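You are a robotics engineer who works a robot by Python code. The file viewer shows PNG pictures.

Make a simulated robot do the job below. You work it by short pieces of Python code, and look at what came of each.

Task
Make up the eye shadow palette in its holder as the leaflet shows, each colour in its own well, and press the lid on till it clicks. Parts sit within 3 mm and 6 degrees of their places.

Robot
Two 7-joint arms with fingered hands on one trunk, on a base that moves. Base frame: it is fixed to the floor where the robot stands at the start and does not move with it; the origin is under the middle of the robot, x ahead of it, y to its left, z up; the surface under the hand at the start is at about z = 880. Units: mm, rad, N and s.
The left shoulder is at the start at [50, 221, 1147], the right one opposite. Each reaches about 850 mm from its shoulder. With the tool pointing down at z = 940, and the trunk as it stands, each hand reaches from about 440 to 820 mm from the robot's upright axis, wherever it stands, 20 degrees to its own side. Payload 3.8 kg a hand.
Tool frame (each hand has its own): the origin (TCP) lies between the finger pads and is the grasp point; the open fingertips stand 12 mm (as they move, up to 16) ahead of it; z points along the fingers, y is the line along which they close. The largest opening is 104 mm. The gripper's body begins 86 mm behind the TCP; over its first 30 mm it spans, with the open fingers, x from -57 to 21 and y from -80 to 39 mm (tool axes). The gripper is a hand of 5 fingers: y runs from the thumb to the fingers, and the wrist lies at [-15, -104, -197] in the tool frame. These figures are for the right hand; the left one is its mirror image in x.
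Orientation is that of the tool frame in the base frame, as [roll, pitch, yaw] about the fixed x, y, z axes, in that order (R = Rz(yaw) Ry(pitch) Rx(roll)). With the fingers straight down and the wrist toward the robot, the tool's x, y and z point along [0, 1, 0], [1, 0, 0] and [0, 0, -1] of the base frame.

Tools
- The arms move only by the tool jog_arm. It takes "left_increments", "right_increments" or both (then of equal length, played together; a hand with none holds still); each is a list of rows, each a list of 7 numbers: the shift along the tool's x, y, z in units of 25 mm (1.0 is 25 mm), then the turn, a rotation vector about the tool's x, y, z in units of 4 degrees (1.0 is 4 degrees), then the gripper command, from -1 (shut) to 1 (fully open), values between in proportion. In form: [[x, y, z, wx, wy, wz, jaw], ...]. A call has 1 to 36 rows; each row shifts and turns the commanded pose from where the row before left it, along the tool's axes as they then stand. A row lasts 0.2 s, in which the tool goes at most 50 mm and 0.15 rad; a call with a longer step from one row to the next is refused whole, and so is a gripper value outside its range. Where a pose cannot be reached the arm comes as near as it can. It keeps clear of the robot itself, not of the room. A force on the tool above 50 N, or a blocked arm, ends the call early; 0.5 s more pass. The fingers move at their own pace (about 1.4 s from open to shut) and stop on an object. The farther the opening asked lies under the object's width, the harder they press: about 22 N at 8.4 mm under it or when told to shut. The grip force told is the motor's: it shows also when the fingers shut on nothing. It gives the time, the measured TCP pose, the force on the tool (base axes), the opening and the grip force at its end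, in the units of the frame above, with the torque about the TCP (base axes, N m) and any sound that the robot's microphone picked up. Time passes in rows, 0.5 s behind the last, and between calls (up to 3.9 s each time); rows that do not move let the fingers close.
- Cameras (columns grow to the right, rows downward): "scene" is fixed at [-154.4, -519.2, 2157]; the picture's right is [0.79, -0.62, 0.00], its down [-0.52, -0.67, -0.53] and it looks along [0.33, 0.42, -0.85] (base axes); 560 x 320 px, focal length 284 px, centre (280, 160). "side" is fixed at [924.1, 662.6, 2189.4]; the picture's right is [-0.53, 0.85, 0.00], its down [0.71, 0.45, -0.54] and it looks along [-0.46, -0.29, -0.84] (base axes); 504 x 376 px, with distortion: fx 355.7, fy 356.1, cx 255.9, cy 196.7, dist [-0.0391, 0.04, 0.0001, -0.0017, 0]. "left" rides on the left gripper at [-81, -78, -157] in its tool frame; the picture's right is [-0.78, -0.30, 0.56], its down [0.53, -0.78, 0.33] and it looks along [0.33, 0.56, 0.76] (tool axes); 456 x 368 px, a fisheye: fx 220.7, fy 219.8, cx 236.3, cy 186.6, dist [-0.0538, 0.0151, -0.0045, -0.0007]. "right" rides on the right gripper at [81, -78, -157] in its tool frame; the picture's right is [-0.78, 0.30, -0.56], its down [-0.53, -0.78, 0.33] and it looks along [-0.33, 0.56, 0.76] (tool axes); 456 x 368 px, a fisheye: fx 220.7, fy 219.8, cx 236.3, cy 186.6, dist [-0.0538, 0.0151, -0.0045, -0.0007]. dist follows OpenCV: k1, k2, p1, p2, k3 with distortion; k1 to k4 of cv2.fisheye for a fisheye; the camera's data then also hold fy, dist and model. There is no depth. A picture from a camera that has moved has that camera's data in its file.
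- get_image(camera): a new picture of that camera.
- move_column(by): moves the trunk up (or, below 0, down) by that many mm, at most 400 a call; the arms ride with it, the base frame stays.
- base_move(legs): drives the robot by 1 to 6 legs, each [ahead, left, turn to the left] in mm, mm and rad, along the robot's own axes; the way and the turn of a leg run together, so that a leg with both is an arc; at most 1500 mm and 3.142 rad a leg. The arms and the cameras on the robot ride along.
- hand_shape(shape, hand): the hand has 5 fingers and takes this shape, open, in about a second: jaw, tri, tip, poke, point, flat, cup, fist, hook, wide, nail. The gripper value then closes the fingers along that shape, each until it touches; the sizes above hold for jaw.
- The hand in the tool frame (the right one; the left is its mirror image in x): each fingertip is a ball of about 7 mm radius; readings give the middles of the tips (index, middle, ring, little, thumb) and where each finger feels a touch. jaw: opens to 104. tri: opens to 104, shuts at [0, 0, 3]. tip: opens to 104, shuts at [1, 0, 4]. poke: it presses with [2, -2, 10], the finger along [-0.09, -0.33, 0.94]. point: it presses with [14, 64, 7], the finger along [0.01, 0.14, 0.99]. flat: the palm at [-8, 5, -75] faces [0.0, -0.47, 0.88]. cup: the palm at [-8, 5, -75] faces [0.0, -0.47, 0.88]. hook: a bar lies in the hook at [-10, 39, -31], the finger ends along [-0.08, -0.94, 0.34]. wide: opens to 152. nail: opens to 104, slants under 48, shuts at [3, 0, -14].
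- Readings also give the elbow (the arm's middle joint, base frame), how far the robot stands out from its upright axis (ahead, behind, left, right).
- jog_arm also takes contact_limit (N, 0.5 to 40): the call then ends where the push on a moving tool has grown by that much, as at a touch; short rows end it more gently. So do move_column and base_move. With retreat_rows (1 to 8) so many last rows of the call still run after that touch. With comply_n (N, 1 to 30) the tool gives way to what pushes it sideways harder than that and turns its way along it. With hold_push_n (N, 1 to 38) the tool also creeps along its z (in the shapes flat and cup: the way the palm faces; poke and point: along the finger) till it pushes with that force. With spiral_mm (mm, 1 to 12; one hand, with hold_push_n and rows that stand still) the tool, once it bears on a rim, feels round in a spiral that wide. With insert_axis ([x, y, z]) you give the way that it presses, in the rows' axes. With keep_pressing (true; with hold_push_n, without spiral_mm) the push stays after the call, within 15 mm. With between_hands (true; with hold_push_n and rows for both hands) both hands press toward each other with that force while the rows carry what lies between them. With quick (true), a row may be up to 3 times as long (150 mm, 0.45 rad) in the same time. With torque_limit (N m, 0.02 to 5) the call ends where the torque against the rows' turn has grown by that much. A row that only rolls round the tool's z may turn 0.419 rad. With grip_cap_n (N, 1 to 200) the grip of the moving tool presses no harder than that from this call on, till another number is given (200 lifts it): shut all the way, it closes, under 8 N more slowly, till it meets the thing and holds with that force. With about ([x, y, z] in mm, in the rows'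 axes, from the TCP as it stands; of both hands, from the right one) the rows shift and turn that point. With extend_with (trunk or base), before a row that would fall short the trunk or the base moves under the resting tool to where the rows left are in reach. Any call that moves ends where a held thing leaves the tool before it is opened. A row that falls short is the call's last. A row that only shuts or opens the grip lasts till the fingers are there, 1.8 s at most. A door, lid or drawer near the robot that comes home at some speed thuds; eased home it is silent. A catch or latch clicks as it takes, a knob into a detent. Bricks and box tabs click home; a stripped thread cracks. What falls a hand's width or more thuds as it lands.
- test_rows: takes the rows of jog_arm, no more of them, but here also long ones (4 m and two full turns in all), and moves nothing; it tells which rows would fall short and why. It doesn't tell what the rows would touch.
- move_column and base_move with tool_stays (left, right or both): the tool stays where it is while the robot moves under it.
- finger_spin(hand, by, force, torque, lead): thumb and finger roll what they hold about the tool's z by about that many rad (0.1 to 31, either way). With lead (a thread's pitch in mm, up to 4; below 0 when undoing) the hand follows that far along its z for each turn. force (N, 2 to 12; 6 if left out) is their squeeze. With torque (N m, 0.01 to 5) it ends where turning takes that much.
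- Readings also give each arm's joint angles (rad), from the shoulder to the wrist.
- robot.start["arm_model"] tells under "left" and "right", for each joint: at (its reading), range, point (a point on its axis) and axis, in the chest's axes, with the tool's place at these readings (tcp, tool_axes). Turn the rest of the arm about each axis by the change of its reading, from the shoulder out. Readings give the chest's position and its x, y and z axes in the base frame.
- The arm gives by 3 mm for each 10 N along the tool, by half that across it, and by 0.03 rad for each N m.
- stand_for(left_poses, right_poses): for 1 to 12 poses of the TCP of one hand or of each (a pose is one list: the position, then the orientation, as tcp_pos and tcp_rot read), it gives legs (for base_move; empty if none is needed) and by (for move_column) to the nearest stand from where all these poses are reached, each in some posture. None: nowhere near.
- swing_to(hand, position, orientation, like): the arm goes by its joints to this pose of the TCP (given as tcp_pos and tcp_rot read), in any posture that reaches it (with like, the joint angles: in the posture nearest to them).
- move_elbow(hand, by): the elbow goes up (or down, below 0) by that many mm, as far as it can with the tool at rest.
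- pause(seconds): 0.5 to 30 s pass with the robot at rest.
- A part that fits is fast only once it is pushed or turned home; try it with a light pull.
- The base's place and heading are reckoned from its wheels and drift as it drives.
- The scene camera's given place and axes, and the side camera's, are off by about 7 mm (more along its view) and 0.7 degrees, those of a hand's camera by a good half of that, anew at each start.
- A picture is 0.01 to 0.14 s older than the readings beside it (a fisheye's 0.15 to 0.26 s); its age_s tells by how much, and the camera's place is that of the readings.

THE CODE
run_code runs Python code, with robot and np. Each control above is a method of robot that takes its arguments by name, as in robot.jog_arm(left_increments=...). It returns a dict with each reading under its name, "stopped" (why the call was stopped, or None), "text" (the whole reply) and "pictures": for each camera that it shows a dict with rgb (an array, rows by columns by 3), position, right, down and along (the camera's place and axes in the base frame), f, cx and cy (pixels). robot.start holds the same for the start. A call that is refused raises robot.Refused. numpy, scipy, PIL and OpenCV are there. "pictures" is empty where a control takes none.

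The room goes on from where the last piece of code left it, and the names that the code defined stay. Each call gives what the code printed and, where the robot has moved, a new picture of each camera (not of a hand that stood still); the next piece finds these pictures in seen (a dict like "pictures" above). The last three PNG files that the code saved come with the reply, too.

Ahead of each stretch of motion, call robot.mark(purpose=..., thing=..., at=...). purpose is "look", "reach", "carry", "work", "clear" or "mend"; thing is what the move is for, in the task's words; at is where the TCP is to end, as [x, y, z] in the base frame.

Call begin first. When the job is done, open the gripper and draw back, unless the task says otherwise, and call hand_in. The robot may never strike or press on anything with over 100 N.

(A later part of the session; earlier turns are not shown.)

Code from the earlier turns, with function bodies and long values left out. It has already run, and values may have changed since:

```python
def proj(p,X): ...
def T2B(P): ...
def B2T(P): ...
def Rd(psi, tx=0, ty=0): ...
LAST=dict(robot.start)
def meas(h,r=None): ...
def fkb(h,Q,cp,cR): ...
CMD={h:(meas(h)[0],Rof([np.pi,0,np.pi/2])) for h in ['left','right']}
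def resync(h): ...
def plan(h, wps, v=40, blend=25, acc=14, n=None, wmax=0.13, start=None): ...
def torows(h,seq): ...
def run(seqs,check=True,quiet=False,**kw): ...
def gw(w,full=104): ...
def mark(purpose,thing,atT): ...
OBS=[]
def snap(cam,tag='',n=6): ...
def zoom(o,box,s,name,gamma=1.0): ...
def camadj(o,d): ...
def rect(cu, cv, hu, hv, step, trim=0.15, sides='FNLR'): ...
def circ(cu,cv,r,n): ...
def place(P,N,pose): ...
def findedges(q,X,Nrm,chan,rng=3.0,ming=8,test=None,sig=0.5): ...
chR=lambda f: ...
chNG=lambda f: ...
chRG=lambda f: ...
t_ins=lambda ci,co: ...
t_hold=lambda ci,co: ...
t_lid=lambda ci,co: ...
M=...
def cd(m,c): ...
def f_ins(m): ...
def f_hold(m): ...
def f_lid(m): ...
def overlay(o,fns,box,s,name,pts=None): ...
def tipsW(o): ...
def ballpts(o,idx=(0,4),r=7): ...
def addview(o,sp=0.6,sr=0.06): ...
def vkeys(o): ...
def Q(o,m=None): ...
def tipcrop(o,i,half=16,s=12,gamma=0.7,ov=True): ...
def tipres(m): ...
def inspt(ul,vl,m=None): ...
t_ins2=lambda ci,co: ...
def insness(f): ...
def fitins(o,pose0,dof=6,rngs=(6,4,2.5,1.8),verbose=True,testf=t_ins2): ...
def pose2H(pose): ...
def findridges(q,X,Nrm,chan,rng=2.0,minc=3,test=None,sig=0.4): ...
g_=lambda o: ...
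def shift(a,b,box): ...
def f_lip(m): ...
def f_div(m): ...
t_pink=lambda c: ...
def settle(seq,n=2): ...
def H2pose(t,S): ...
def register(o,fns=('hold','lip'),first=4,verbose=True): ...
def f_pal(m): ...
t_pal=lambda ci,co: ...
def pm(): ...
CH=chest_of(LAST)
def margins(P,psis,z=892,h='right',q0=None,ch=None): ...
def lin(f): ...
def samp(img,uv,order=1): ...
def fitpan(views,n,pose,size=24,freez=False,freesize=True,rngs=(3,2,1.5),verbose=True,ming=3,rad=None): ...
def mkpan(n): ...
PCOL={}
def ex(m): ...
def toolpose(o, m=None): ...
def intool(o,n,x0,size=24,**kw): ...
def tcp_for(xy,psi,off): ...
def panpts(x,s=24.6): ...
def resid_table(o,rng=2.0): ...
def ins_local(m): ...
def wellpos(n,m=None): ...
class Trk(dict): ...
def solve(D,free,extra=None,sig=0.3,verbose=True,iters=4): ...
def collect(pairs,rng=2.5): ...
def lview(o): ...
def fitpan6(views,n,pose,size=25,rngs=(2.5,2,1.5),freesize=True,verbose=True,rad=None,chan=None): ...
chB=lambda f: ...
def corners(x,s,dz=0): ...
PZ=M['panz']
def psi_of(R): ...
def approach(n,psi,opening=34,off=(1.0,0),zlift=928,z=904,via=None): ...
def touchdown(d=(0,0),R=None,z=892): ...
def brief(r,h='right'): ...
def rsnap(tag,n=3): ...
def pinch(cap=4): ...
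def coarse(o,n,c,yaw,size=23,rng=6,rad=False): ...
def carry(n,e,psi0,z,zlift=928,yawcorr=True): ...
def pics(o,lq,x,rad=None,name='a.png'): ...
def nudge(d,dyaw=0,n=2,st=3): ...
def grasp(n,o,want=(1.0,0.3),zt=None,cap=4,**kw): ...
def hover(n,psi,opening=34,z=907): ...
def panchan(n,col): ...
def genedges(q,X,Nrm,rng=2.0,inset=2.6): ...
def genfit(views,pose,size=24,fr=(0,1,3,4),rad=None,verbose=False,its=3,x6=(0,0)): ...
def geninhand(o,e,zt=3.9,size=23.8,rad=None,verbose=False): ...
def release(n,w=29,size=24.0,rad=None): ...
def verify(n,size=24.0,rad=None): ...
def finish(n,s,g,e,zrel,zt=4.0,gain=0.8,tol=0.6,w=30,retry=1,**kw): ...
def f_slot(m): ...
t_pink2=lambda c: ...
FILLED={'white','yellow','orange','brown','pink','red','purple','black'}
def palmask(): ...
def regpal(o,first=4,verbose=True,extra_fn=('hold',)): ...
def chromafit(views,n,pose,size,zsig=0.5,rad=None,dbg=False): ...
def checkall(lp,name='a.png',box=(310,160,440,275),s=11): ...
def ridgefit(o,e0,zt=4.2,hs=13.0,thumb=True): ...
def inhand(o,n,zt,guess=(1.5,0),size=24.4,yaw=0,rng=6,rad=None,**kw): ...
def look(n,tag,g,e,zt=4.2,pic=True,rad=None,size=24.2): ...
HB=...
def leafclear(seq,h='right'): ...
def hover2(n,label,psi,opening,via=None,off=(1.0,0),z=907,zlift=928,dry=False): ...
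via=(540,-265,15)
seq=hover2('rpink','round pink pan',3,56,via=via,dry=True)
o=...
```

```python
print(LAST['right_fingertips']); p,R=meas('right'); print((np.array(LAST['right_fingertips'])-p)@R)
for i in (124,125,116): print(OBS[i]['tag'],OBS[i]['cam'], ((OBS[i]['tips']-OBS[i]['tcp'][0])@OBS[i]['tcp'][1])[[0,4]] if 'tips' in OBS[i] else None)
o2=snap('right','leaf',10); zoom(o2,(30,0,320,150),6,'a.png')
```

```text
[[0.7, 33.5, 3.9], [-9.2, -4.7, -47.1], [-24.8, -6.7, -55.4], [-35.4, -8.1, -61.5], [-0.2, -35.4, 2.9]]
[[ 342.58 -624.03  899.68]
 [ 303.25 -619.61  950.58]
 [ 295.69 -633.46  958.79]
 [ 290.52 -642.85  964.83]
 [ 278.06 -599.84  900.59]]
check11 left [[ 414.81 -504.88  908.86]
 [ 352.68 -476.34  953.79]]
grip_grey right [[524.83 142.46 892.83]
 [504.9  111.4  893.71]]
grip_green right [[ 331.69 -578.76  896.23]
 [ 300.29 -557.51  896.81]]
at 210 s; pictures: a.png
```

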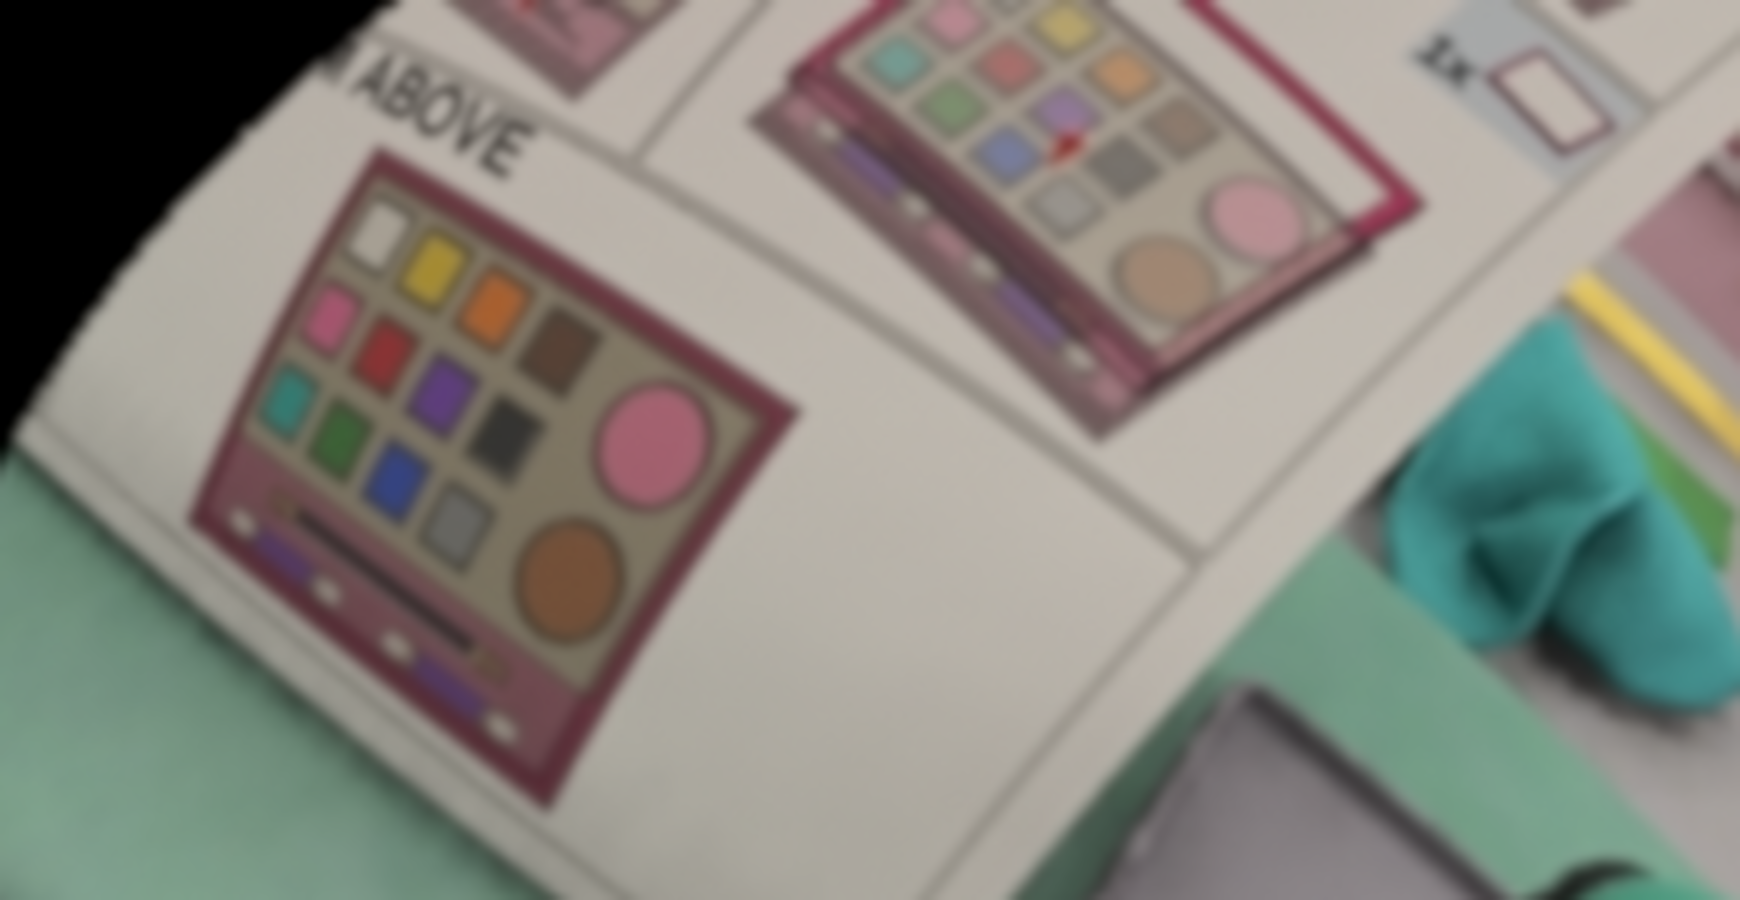

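```python
g,e=grasp('rpink',o,want=(0.5,0.0),size=44.2,rad=True); print(g['x'],LAST['right_fingertips'])
```

```text
seen at [1.28 2.38 0.  ]
t 211.6 T [ 624.13 -285.85  896.4 ] F [0.07 0.58 0.  ] w 55.4 touch [None, None, None, None, [4.4, -40.0, 12.1]] STOP []
t 212.5 T [ 624.18 -285.72  896.9 ] F [-0.07  0.1   1.35] w 40.9 touch [[0.4, 24.9, 7.9], None, None, None, [0.0, -25.2, 4.4]]  []
in hand [ 0.16 -0.31  0.  ]
[ 624.16 -285.13  891.69    2.59   44.14] [[-0.1, 27.9, 3.8], [-9.2, -4.7, -47.1], [-24.8, -6.7, -55.4], [-35.4, -8.1, -61.5], [0.0, -30.1, 3.7]]
at 212 s; pictures: scene, right, side, b.png
```

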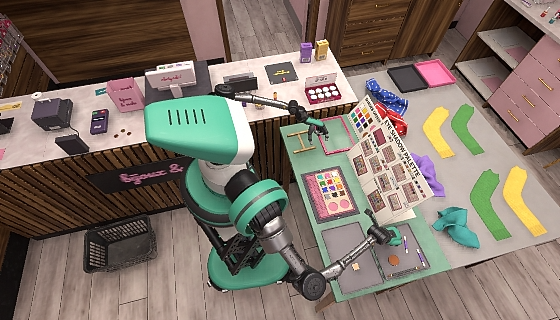

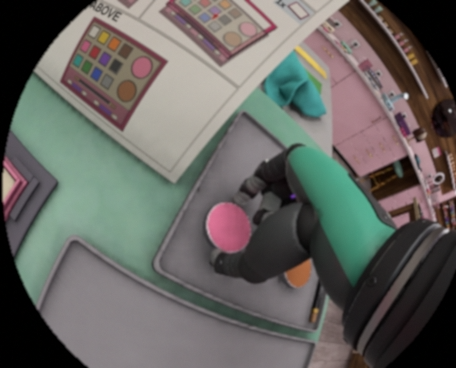

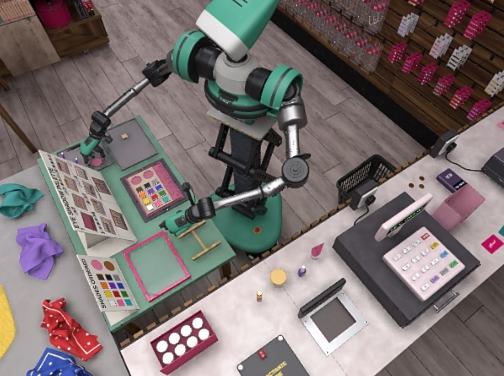

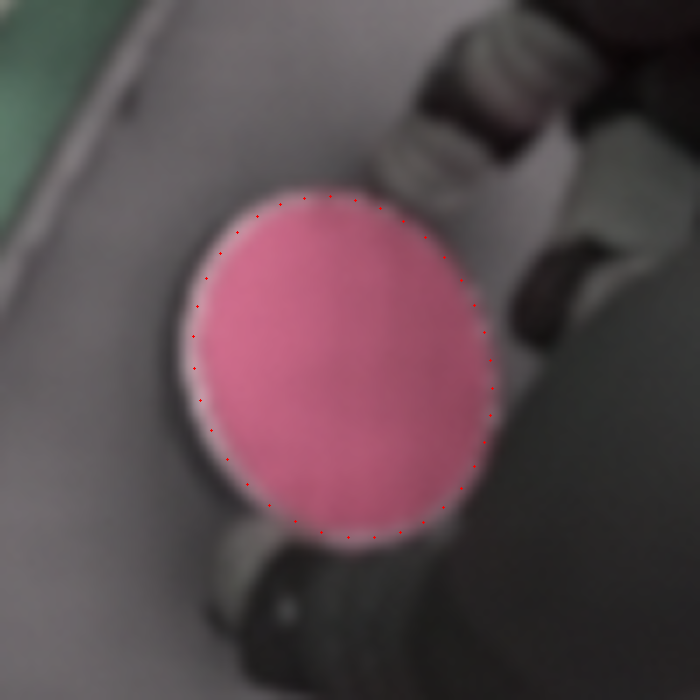

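```python
def carry2(n,label,e,psi,z,via=None,zlift=928):
    t=tcp_for(wellpos(n),psi,e[:2]); c=B2T(CMD['right'][0]); R0=CMD['right'][1]
    wps=[([*c[:2],zlift],R0,None)]+([([via[0],via[1],zlift+2],Rd(via[2]),None)] if via else [])+[([*t,zlift+2],Rd(psi),None),([*t,z],None,None)]
    seq=settle(plan('right',wps,v=38,acc=8,blend=20),3); lc=leafclear(seq); print(len(seq),'rows; leaflet clearance',lc); assert lc>7
    mark('carry',label,[*t,z-3]); r=run({'right':seq},quiet=True); brief(r); return r
carry2('rpink','round pink pan',e,45,909.5,via=(542,-272,12))
s=look('rpink','above',g,e,rad=True,size=44.1)
```

```text
17 rows; leaflet clearance 13.53600736591568
t 216.1 T [511.67 -84.66 911.1 ] F [ 0.04 -0.14 -0.3 ] w 40.9 touch [[0.1, 21.9, 4.2], None, None, None, [-1.1, -24.1, 2.9]]  []
tool [511.86 -85.46 908.85] cmd [512.39 -83.13 909.5 ] pred [-0.53 -2.3 ] yaw 44.39
  right [-0.36 -2.57] yaw 44.39 size 44.1 | both [-0.63 -2.59] dz 0.4 yaw 44.39 size 44.0
at 216 s; pictures: scene, right, side, a.png
```

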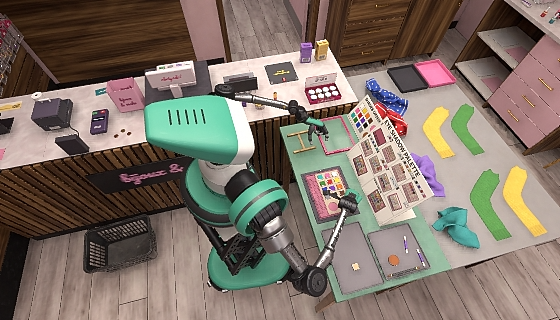

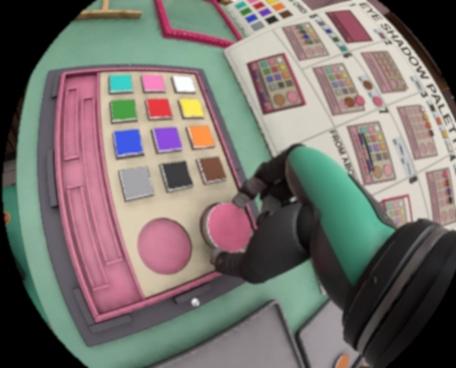

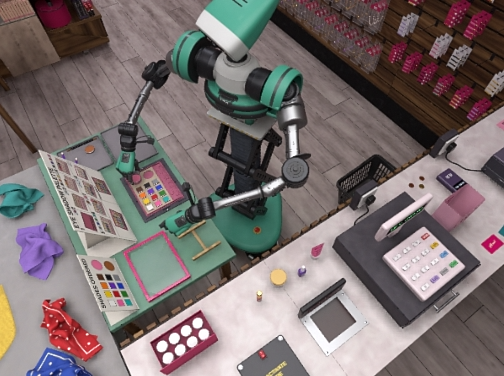

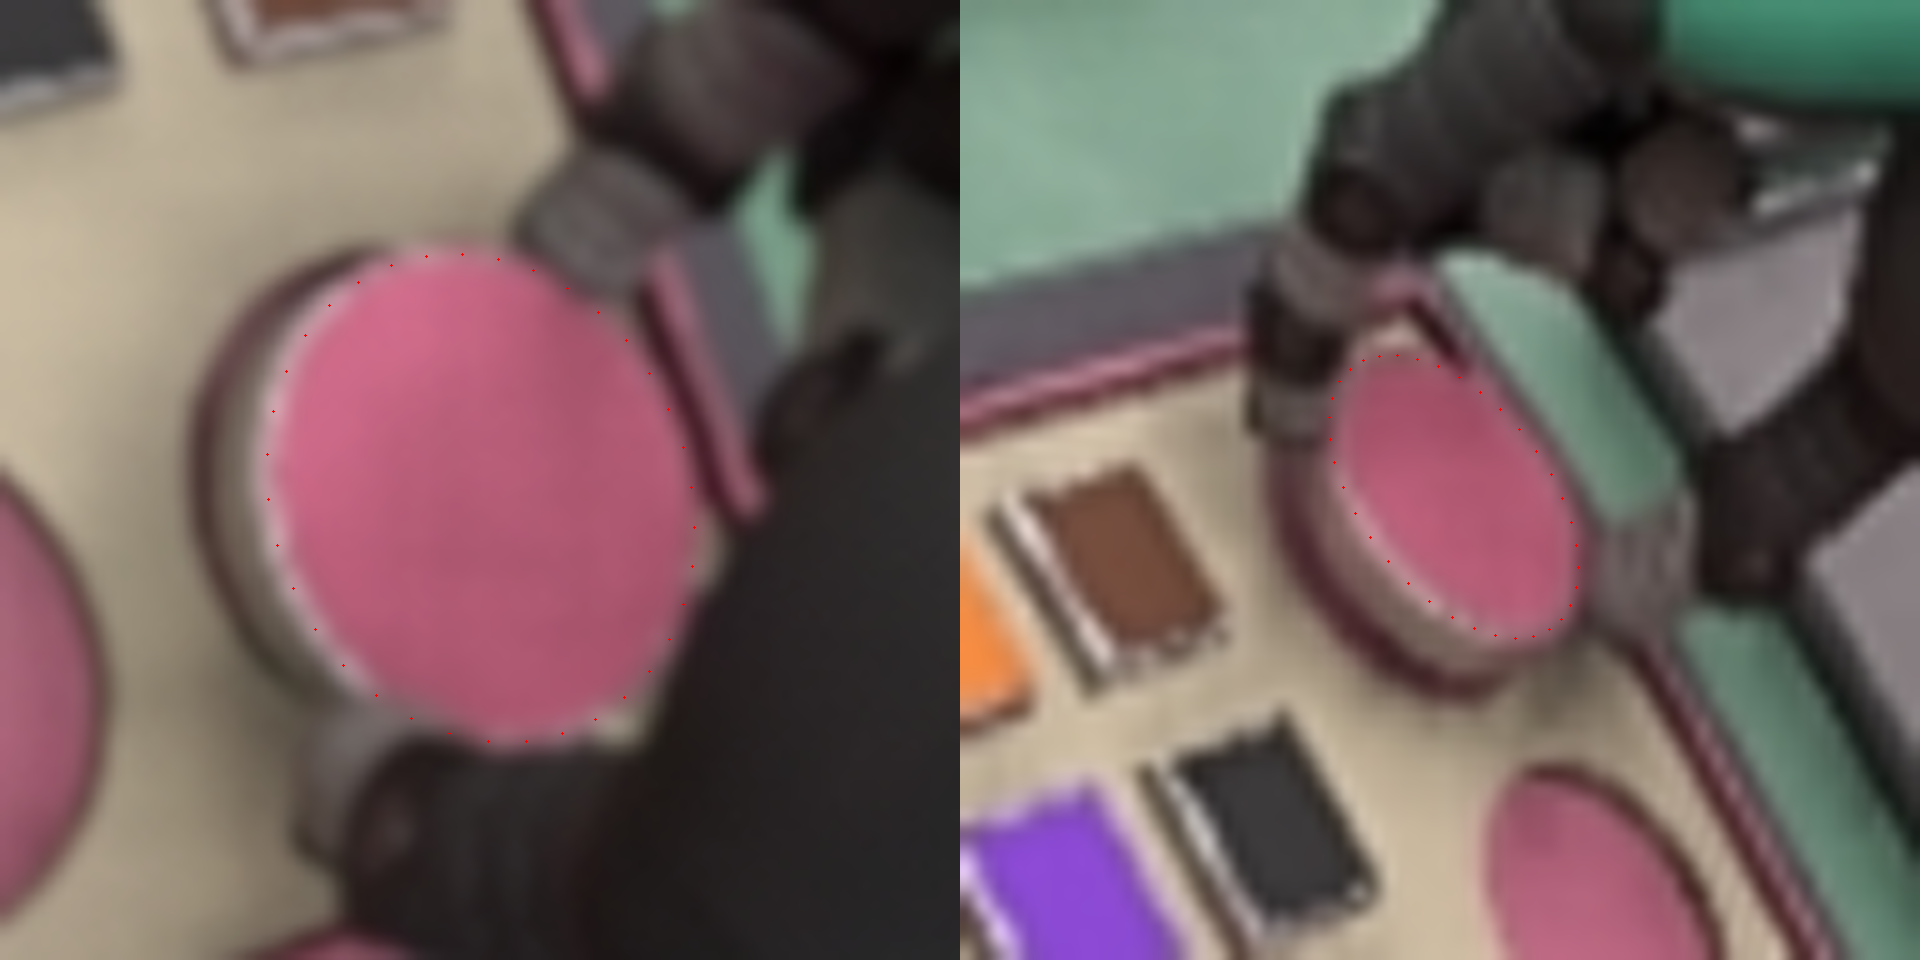

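```python
x=finish('rpink',s,g,e,905.8,gain=0.88,retry=1,w=50,size=44.1,rad=True)
```

```text
t 216.9 T [510.64 -80.85 906.8 ] F [-0.12 -0.16 -0.29] w 40.9 touch [[0.5, 21.8, 3.6], None, None, None, [-1.3, -23.7, 3.4]]  []
tool [512.1  -82.05 905.48] cmd [512.93 -80.9  906.45] pred [-0.29  1.11] yaw 44.39
  right [-0.31  0.87] yaw 44.39 size 44.0 | both [-0.4   0.91] dz 0.1 yaw 44.39 size 43.9
estimate [-0.38  0.95] yaw 0.0
t 217.6 T [511.38 -81.29 907.8 ] F [0.22 0.12 0.59] w 40.9 touch [[1.1, 23.6, 5.6], None, None, None, [-1.2, -23.3, 2.7]]  []
tool [511.81 -82.97 905.15] cmd [513.26 -81.74 906.45] pred [-0.57  0.19] yaw 44.38
  right [-0.59 -0.03] yaw 44.38 size 44.0 | both [-0.84 -0.02] dz 0.3 yaw 44.38 size 43.8
estimate [-0.79  0.02] yaw 0.0
NOT released
at 218 s; pictures: scene, right, side, a.png
```

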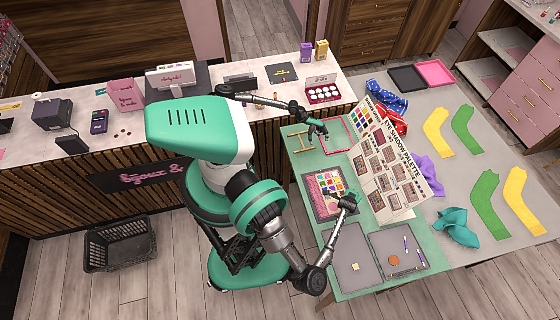

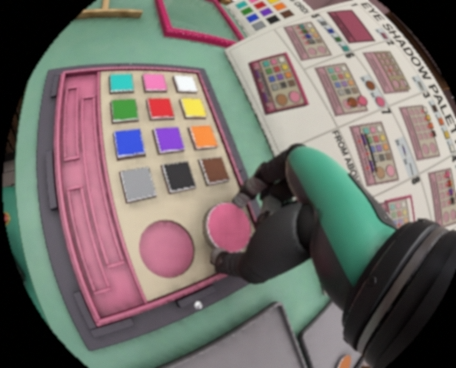

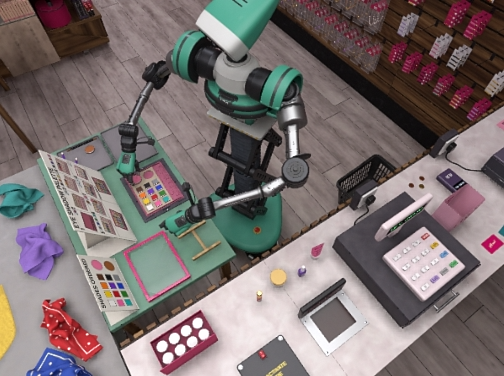

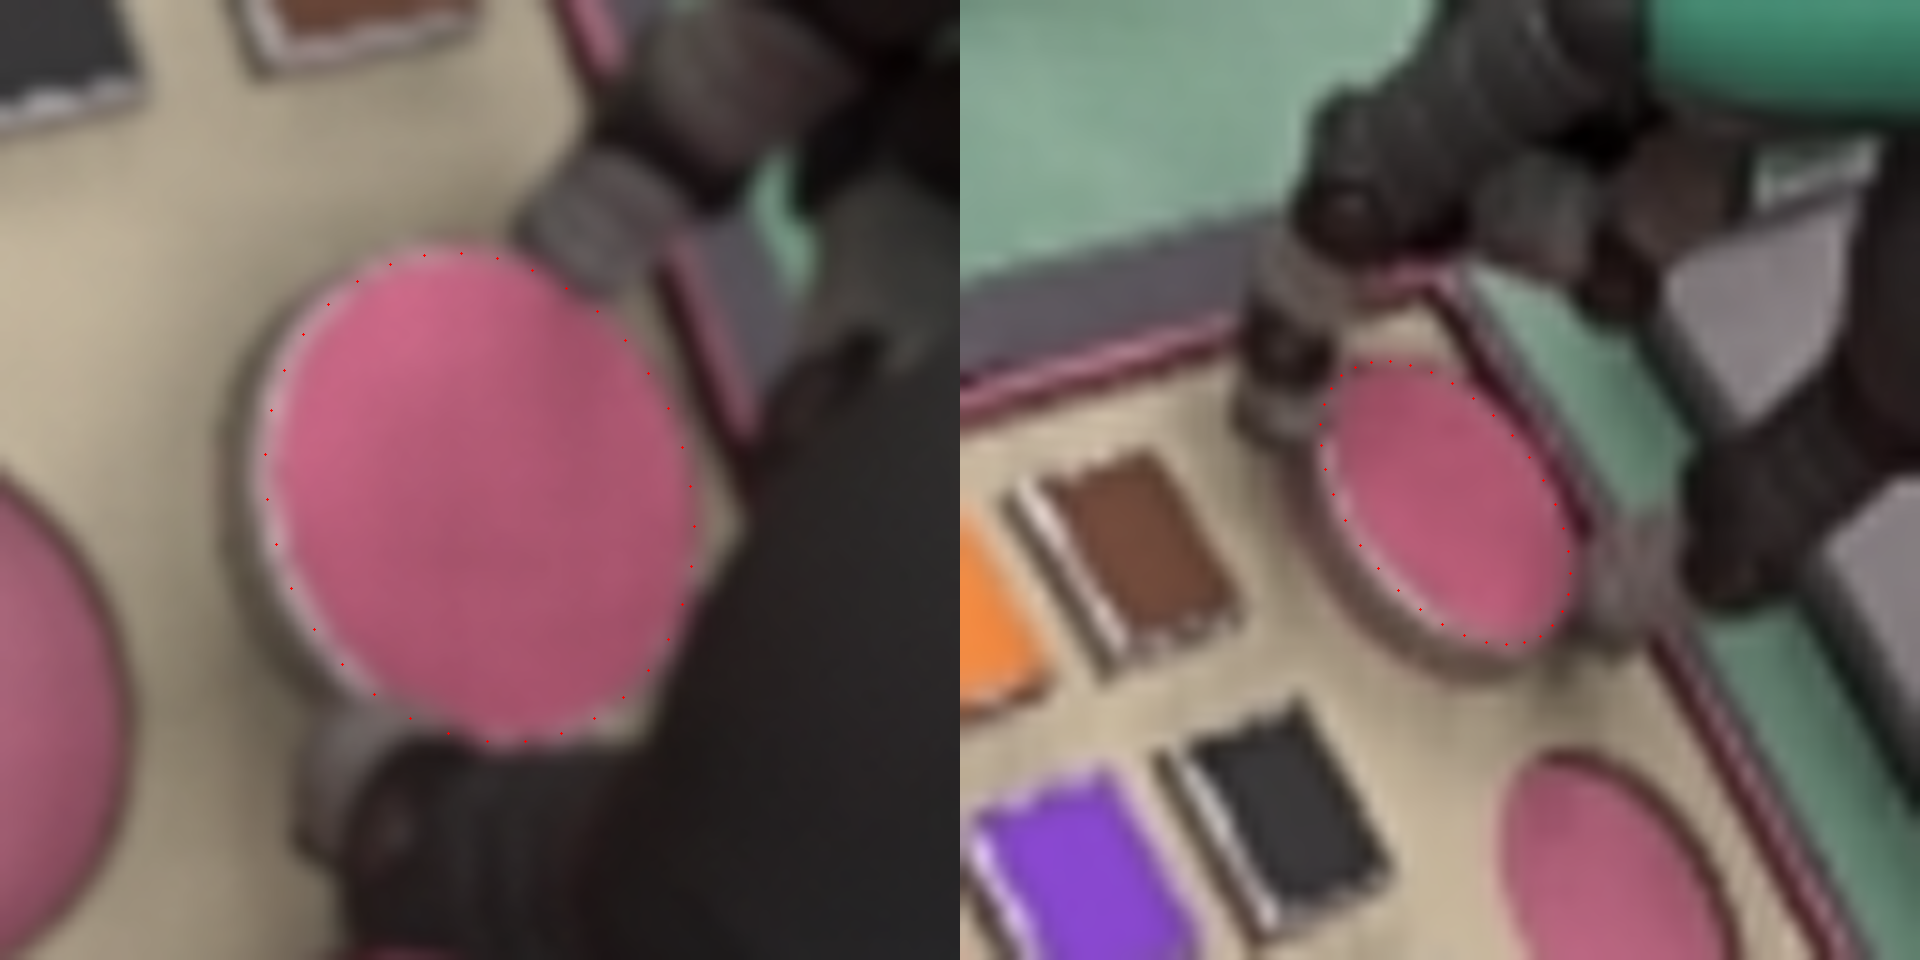

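```python
nudge([0.6,0,0.3],n=1,st=2)
s=look('rpink','low',g,e,zt=4.0,rad=True,size=44.1); d=0.2*s['pred']+0.8*s['cs']; print(d)
if np.linalg.norm(d)<0.6: x=release('rpink',w=50,size=44.1,rad=True)
```

```text
t 218.3 T [511.38 -81.29 907.8 ] F [0.09 0.14 0.57] w 40.9 touch [[0.9, 23.0, 4.8], None, None, None, [-0.8, -23.4, 3.0]]  []
tool [511.8  -82.97 905.19] cmd [513.86 -81.74 906.75] pred [-0.59  0.19] yaw 44.39
  right [-0.61 -0.02] yaw 44.39 size 44.0 | both [-0.84 -0.01] dz 0.3 yaw 44.39 size 43.8
[-0.79  0.03]
at 218 s; pictures: scene, side, a.png
```

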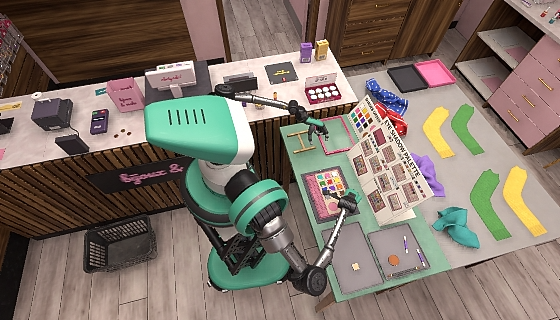

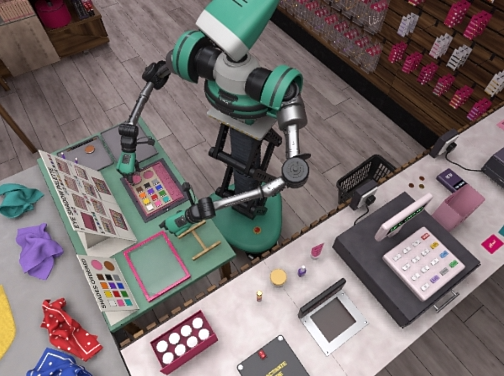

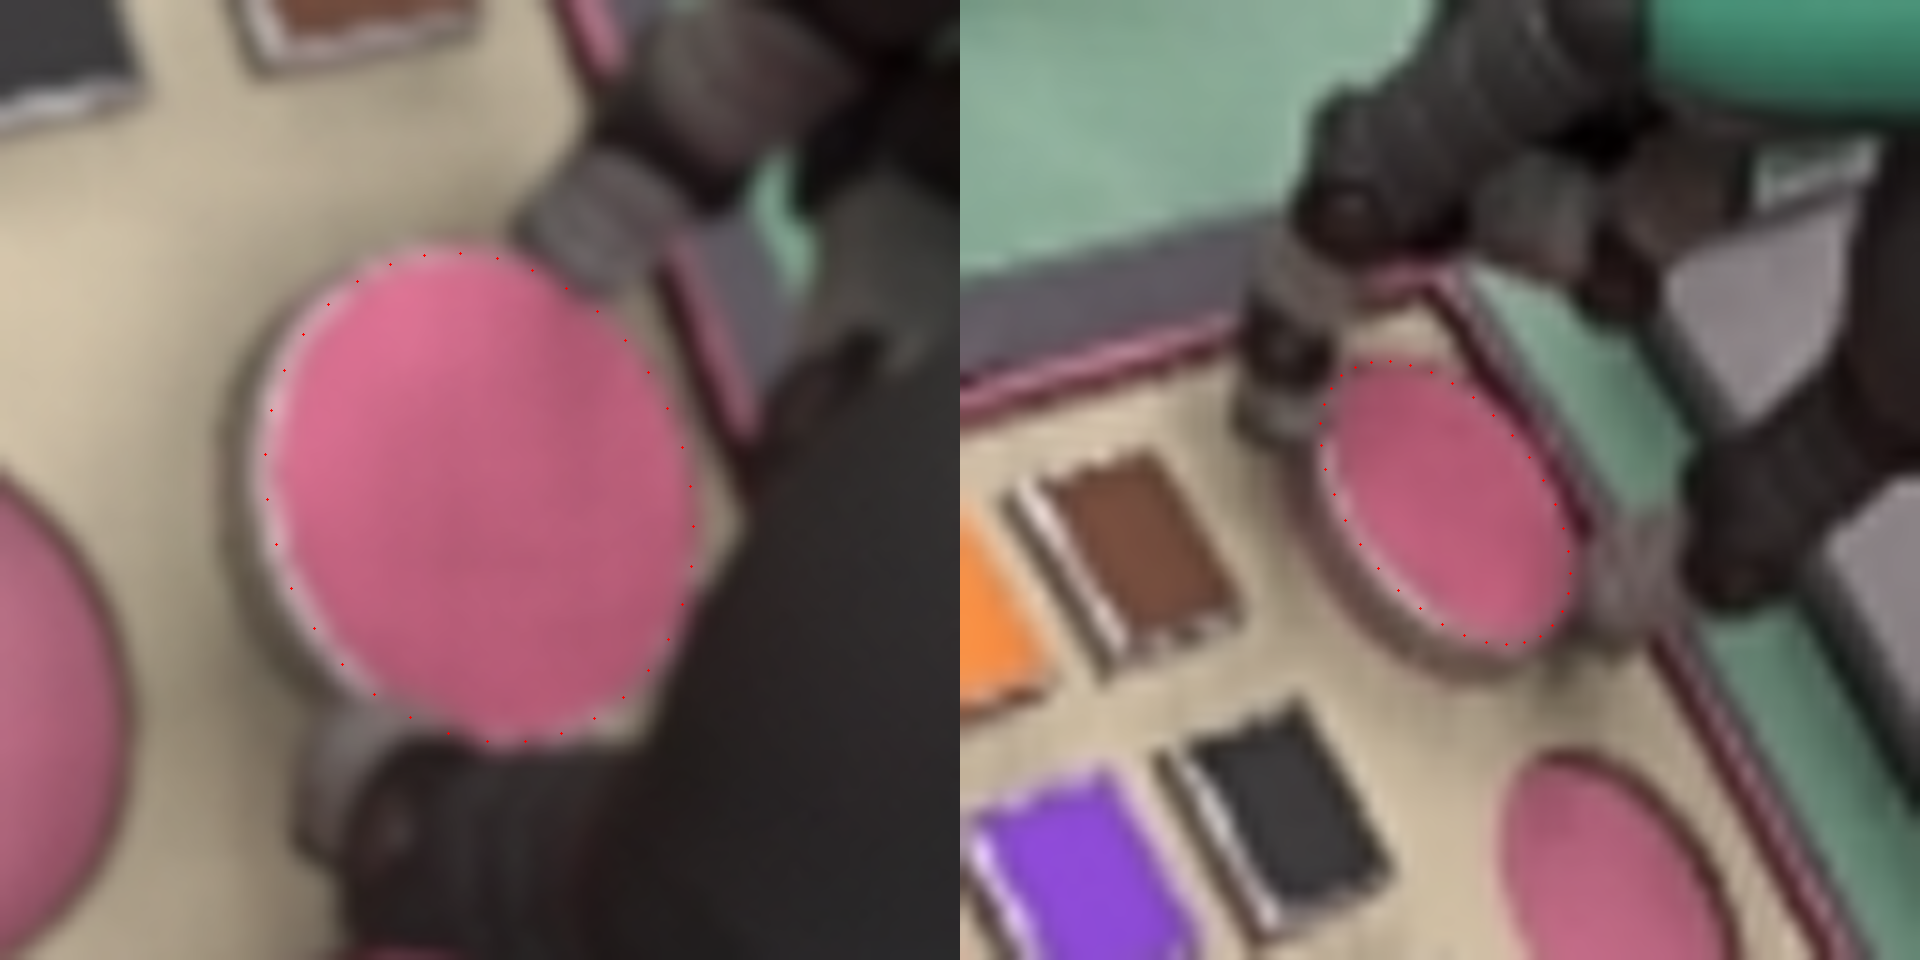

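```python
nudge([0.15,0,0.7],n=1,st=2)
s=look('rpink','low',g,e,zt=4.0,rad=True,size=44.1); d=0.2*s['pred']+0.8*s['cs']; print(d)
if np.linalg.norm(d)<0.62: x=release('rpink',w=50,size=44.1,rad=True)
```

```text
t 219.0 T [512.25 -81.01 907.4 ] F [-0.04 -0.06 -0.15] w 40.8 touch [[-0.5, 21.5, 4.3], None, None, None, [-1.1, -24.6, 2.8]]  []
tool [511.88 -82.99 905.72] cmd [514.01 -81.74 907.45] pred [-0.51  0.16] yaw 44.37
  right [-0.53 -0.05] yaw 44.37 size 44.0 | both [-0.81 -0.05] dz 0.3 yaw 44.37 size 43.8
[-0.75 -0.01]
at 219 s; pictures: scene, side, a.png
```

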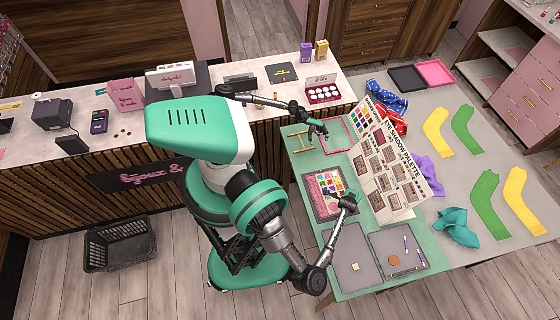

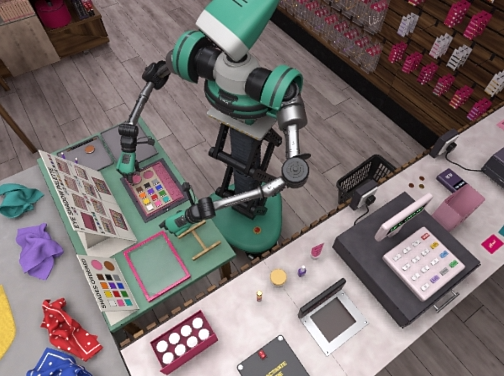

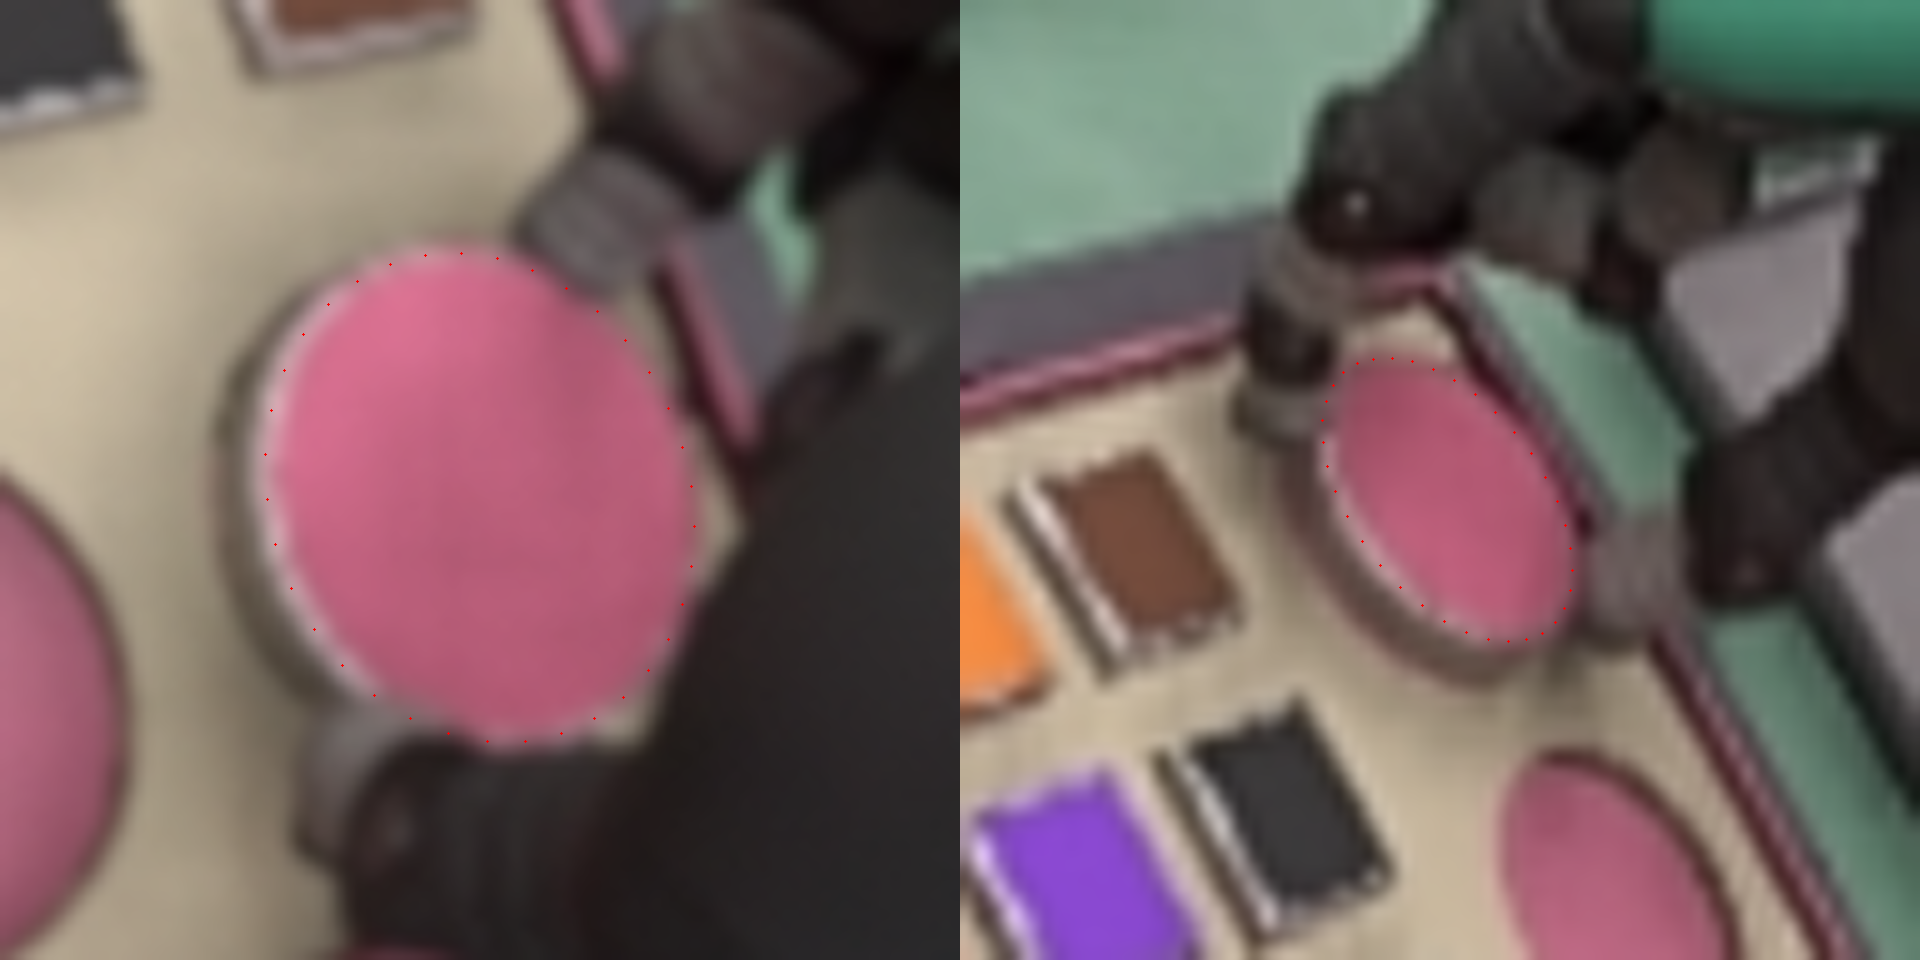

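```python
nudge([0.65,0,0],n=1,st=2)
s=look('rpink','low',g,e,zt=4.0,rad=True,size=44.1); d=0.4*s['pred']+0.6*s['cs']; print(d)
if np.linalg.norm(d)<0.65: x=release('rpink',w=50,size=44.1,rad=True)
```

```text
t 219.7 T [513.48 -81.34 907.7 ] F [ 0.44 -0.12 -0.14] w 40.8 touch [[-0.2, 21.8, 4.4], None, None, None, [-1.0, -23.9, 2.7]]  []
tool [513.32 -83.34 906.22] cmd [514.66 -81.74 907.45] pred [ 0.93 -0.19] yaw 44.38
  right [ 0.97 -0.44] yaw 44.38 size 44.1 | both [ 0.92 -0.41] dz 0.1 yaw 44.38 size 44.0
[ 0.92 -0.32]
at 220 s; pictures: scene, side, a.png
```

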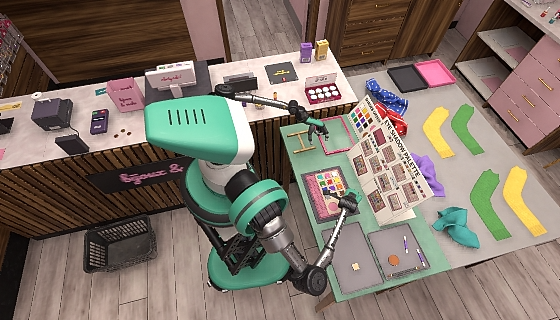

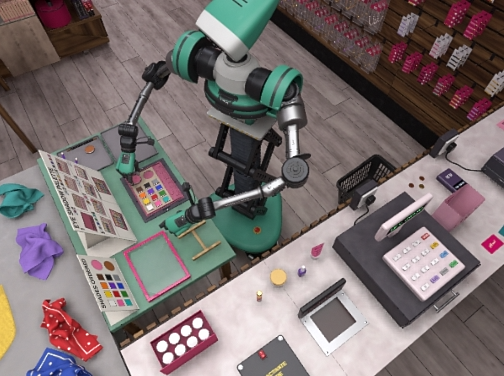

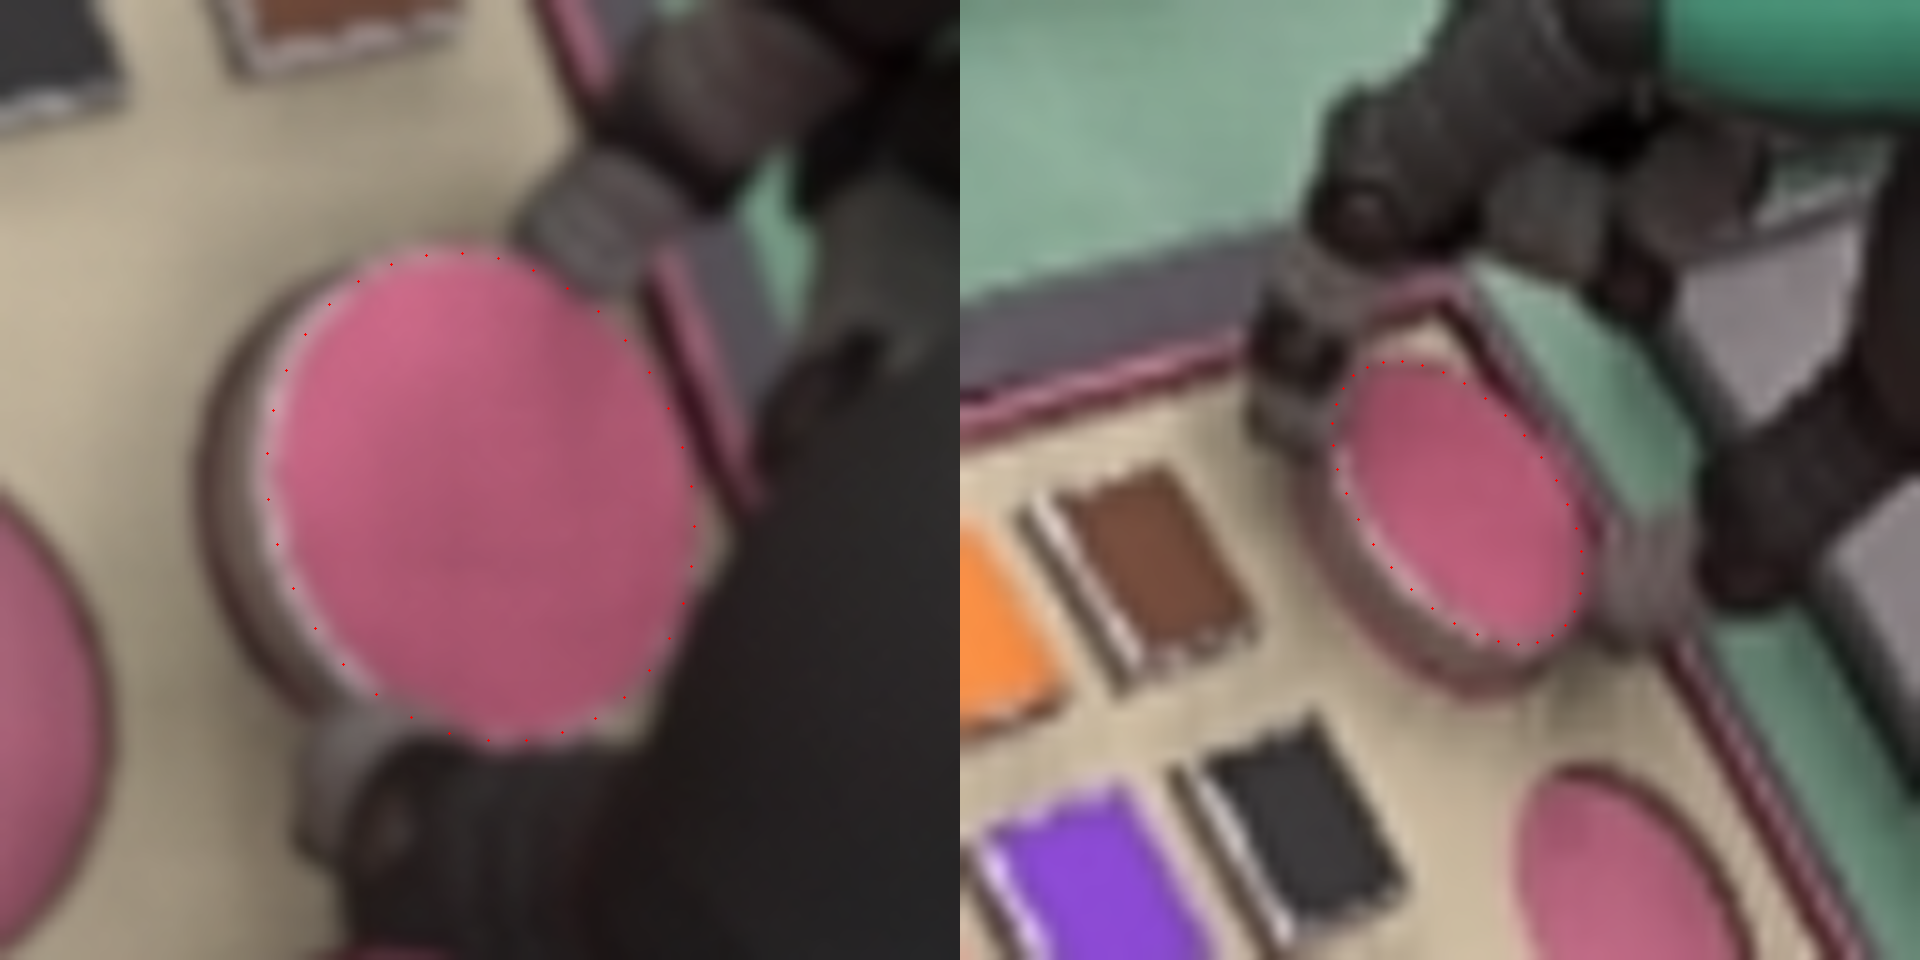

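```python
nudge([-0.75,0.25,-0.2],n=1,st=2)
s=look('rpink','low',g,e,zt=4.0,rad=True,size=44.1); d=0.4*s['pred']+0.6*s['cs']; print(d)
if np.linalg.norm(d)<0.7: x=release('rpink',w=50,size=44.1,rad=True)
```

```text
t 220.4 T [511.95 -80.6  908.1 ] F [-0.18 -0.18 -0.1 ] w 40.8 touch [[0.0, 22.5, 3.5], None, None, None, [-1.4, -23.9, 3.4]]  []
tool [512.4  -82.93 905.71] cmd [513.91 -81.49 907.25] pred [0.01 0.23] yaw 44.38
  right [0. 0.] yaw 44.38 size 44.0 | both [-0.17  0.02] dz 0.2 yaw 44.38 size 43.8
[-0.1   0.11]
t 221.9 T [511.99 -80.69 908.2 ] F [ 0.11  0.06 -0.25] w 50.2 touch None  []
rpink gen: off [-0.91 -0.62] z 897.9 yaw 0.0 tilt [-3.41  1.71] size 45.7
rpink chroma: off [-0.03 -0.02] z 896.7 yaw 0.0 tilt [ 0.26 -0.08] size 43.6
at 222 s; pictures: scene, right, side, a.png
```

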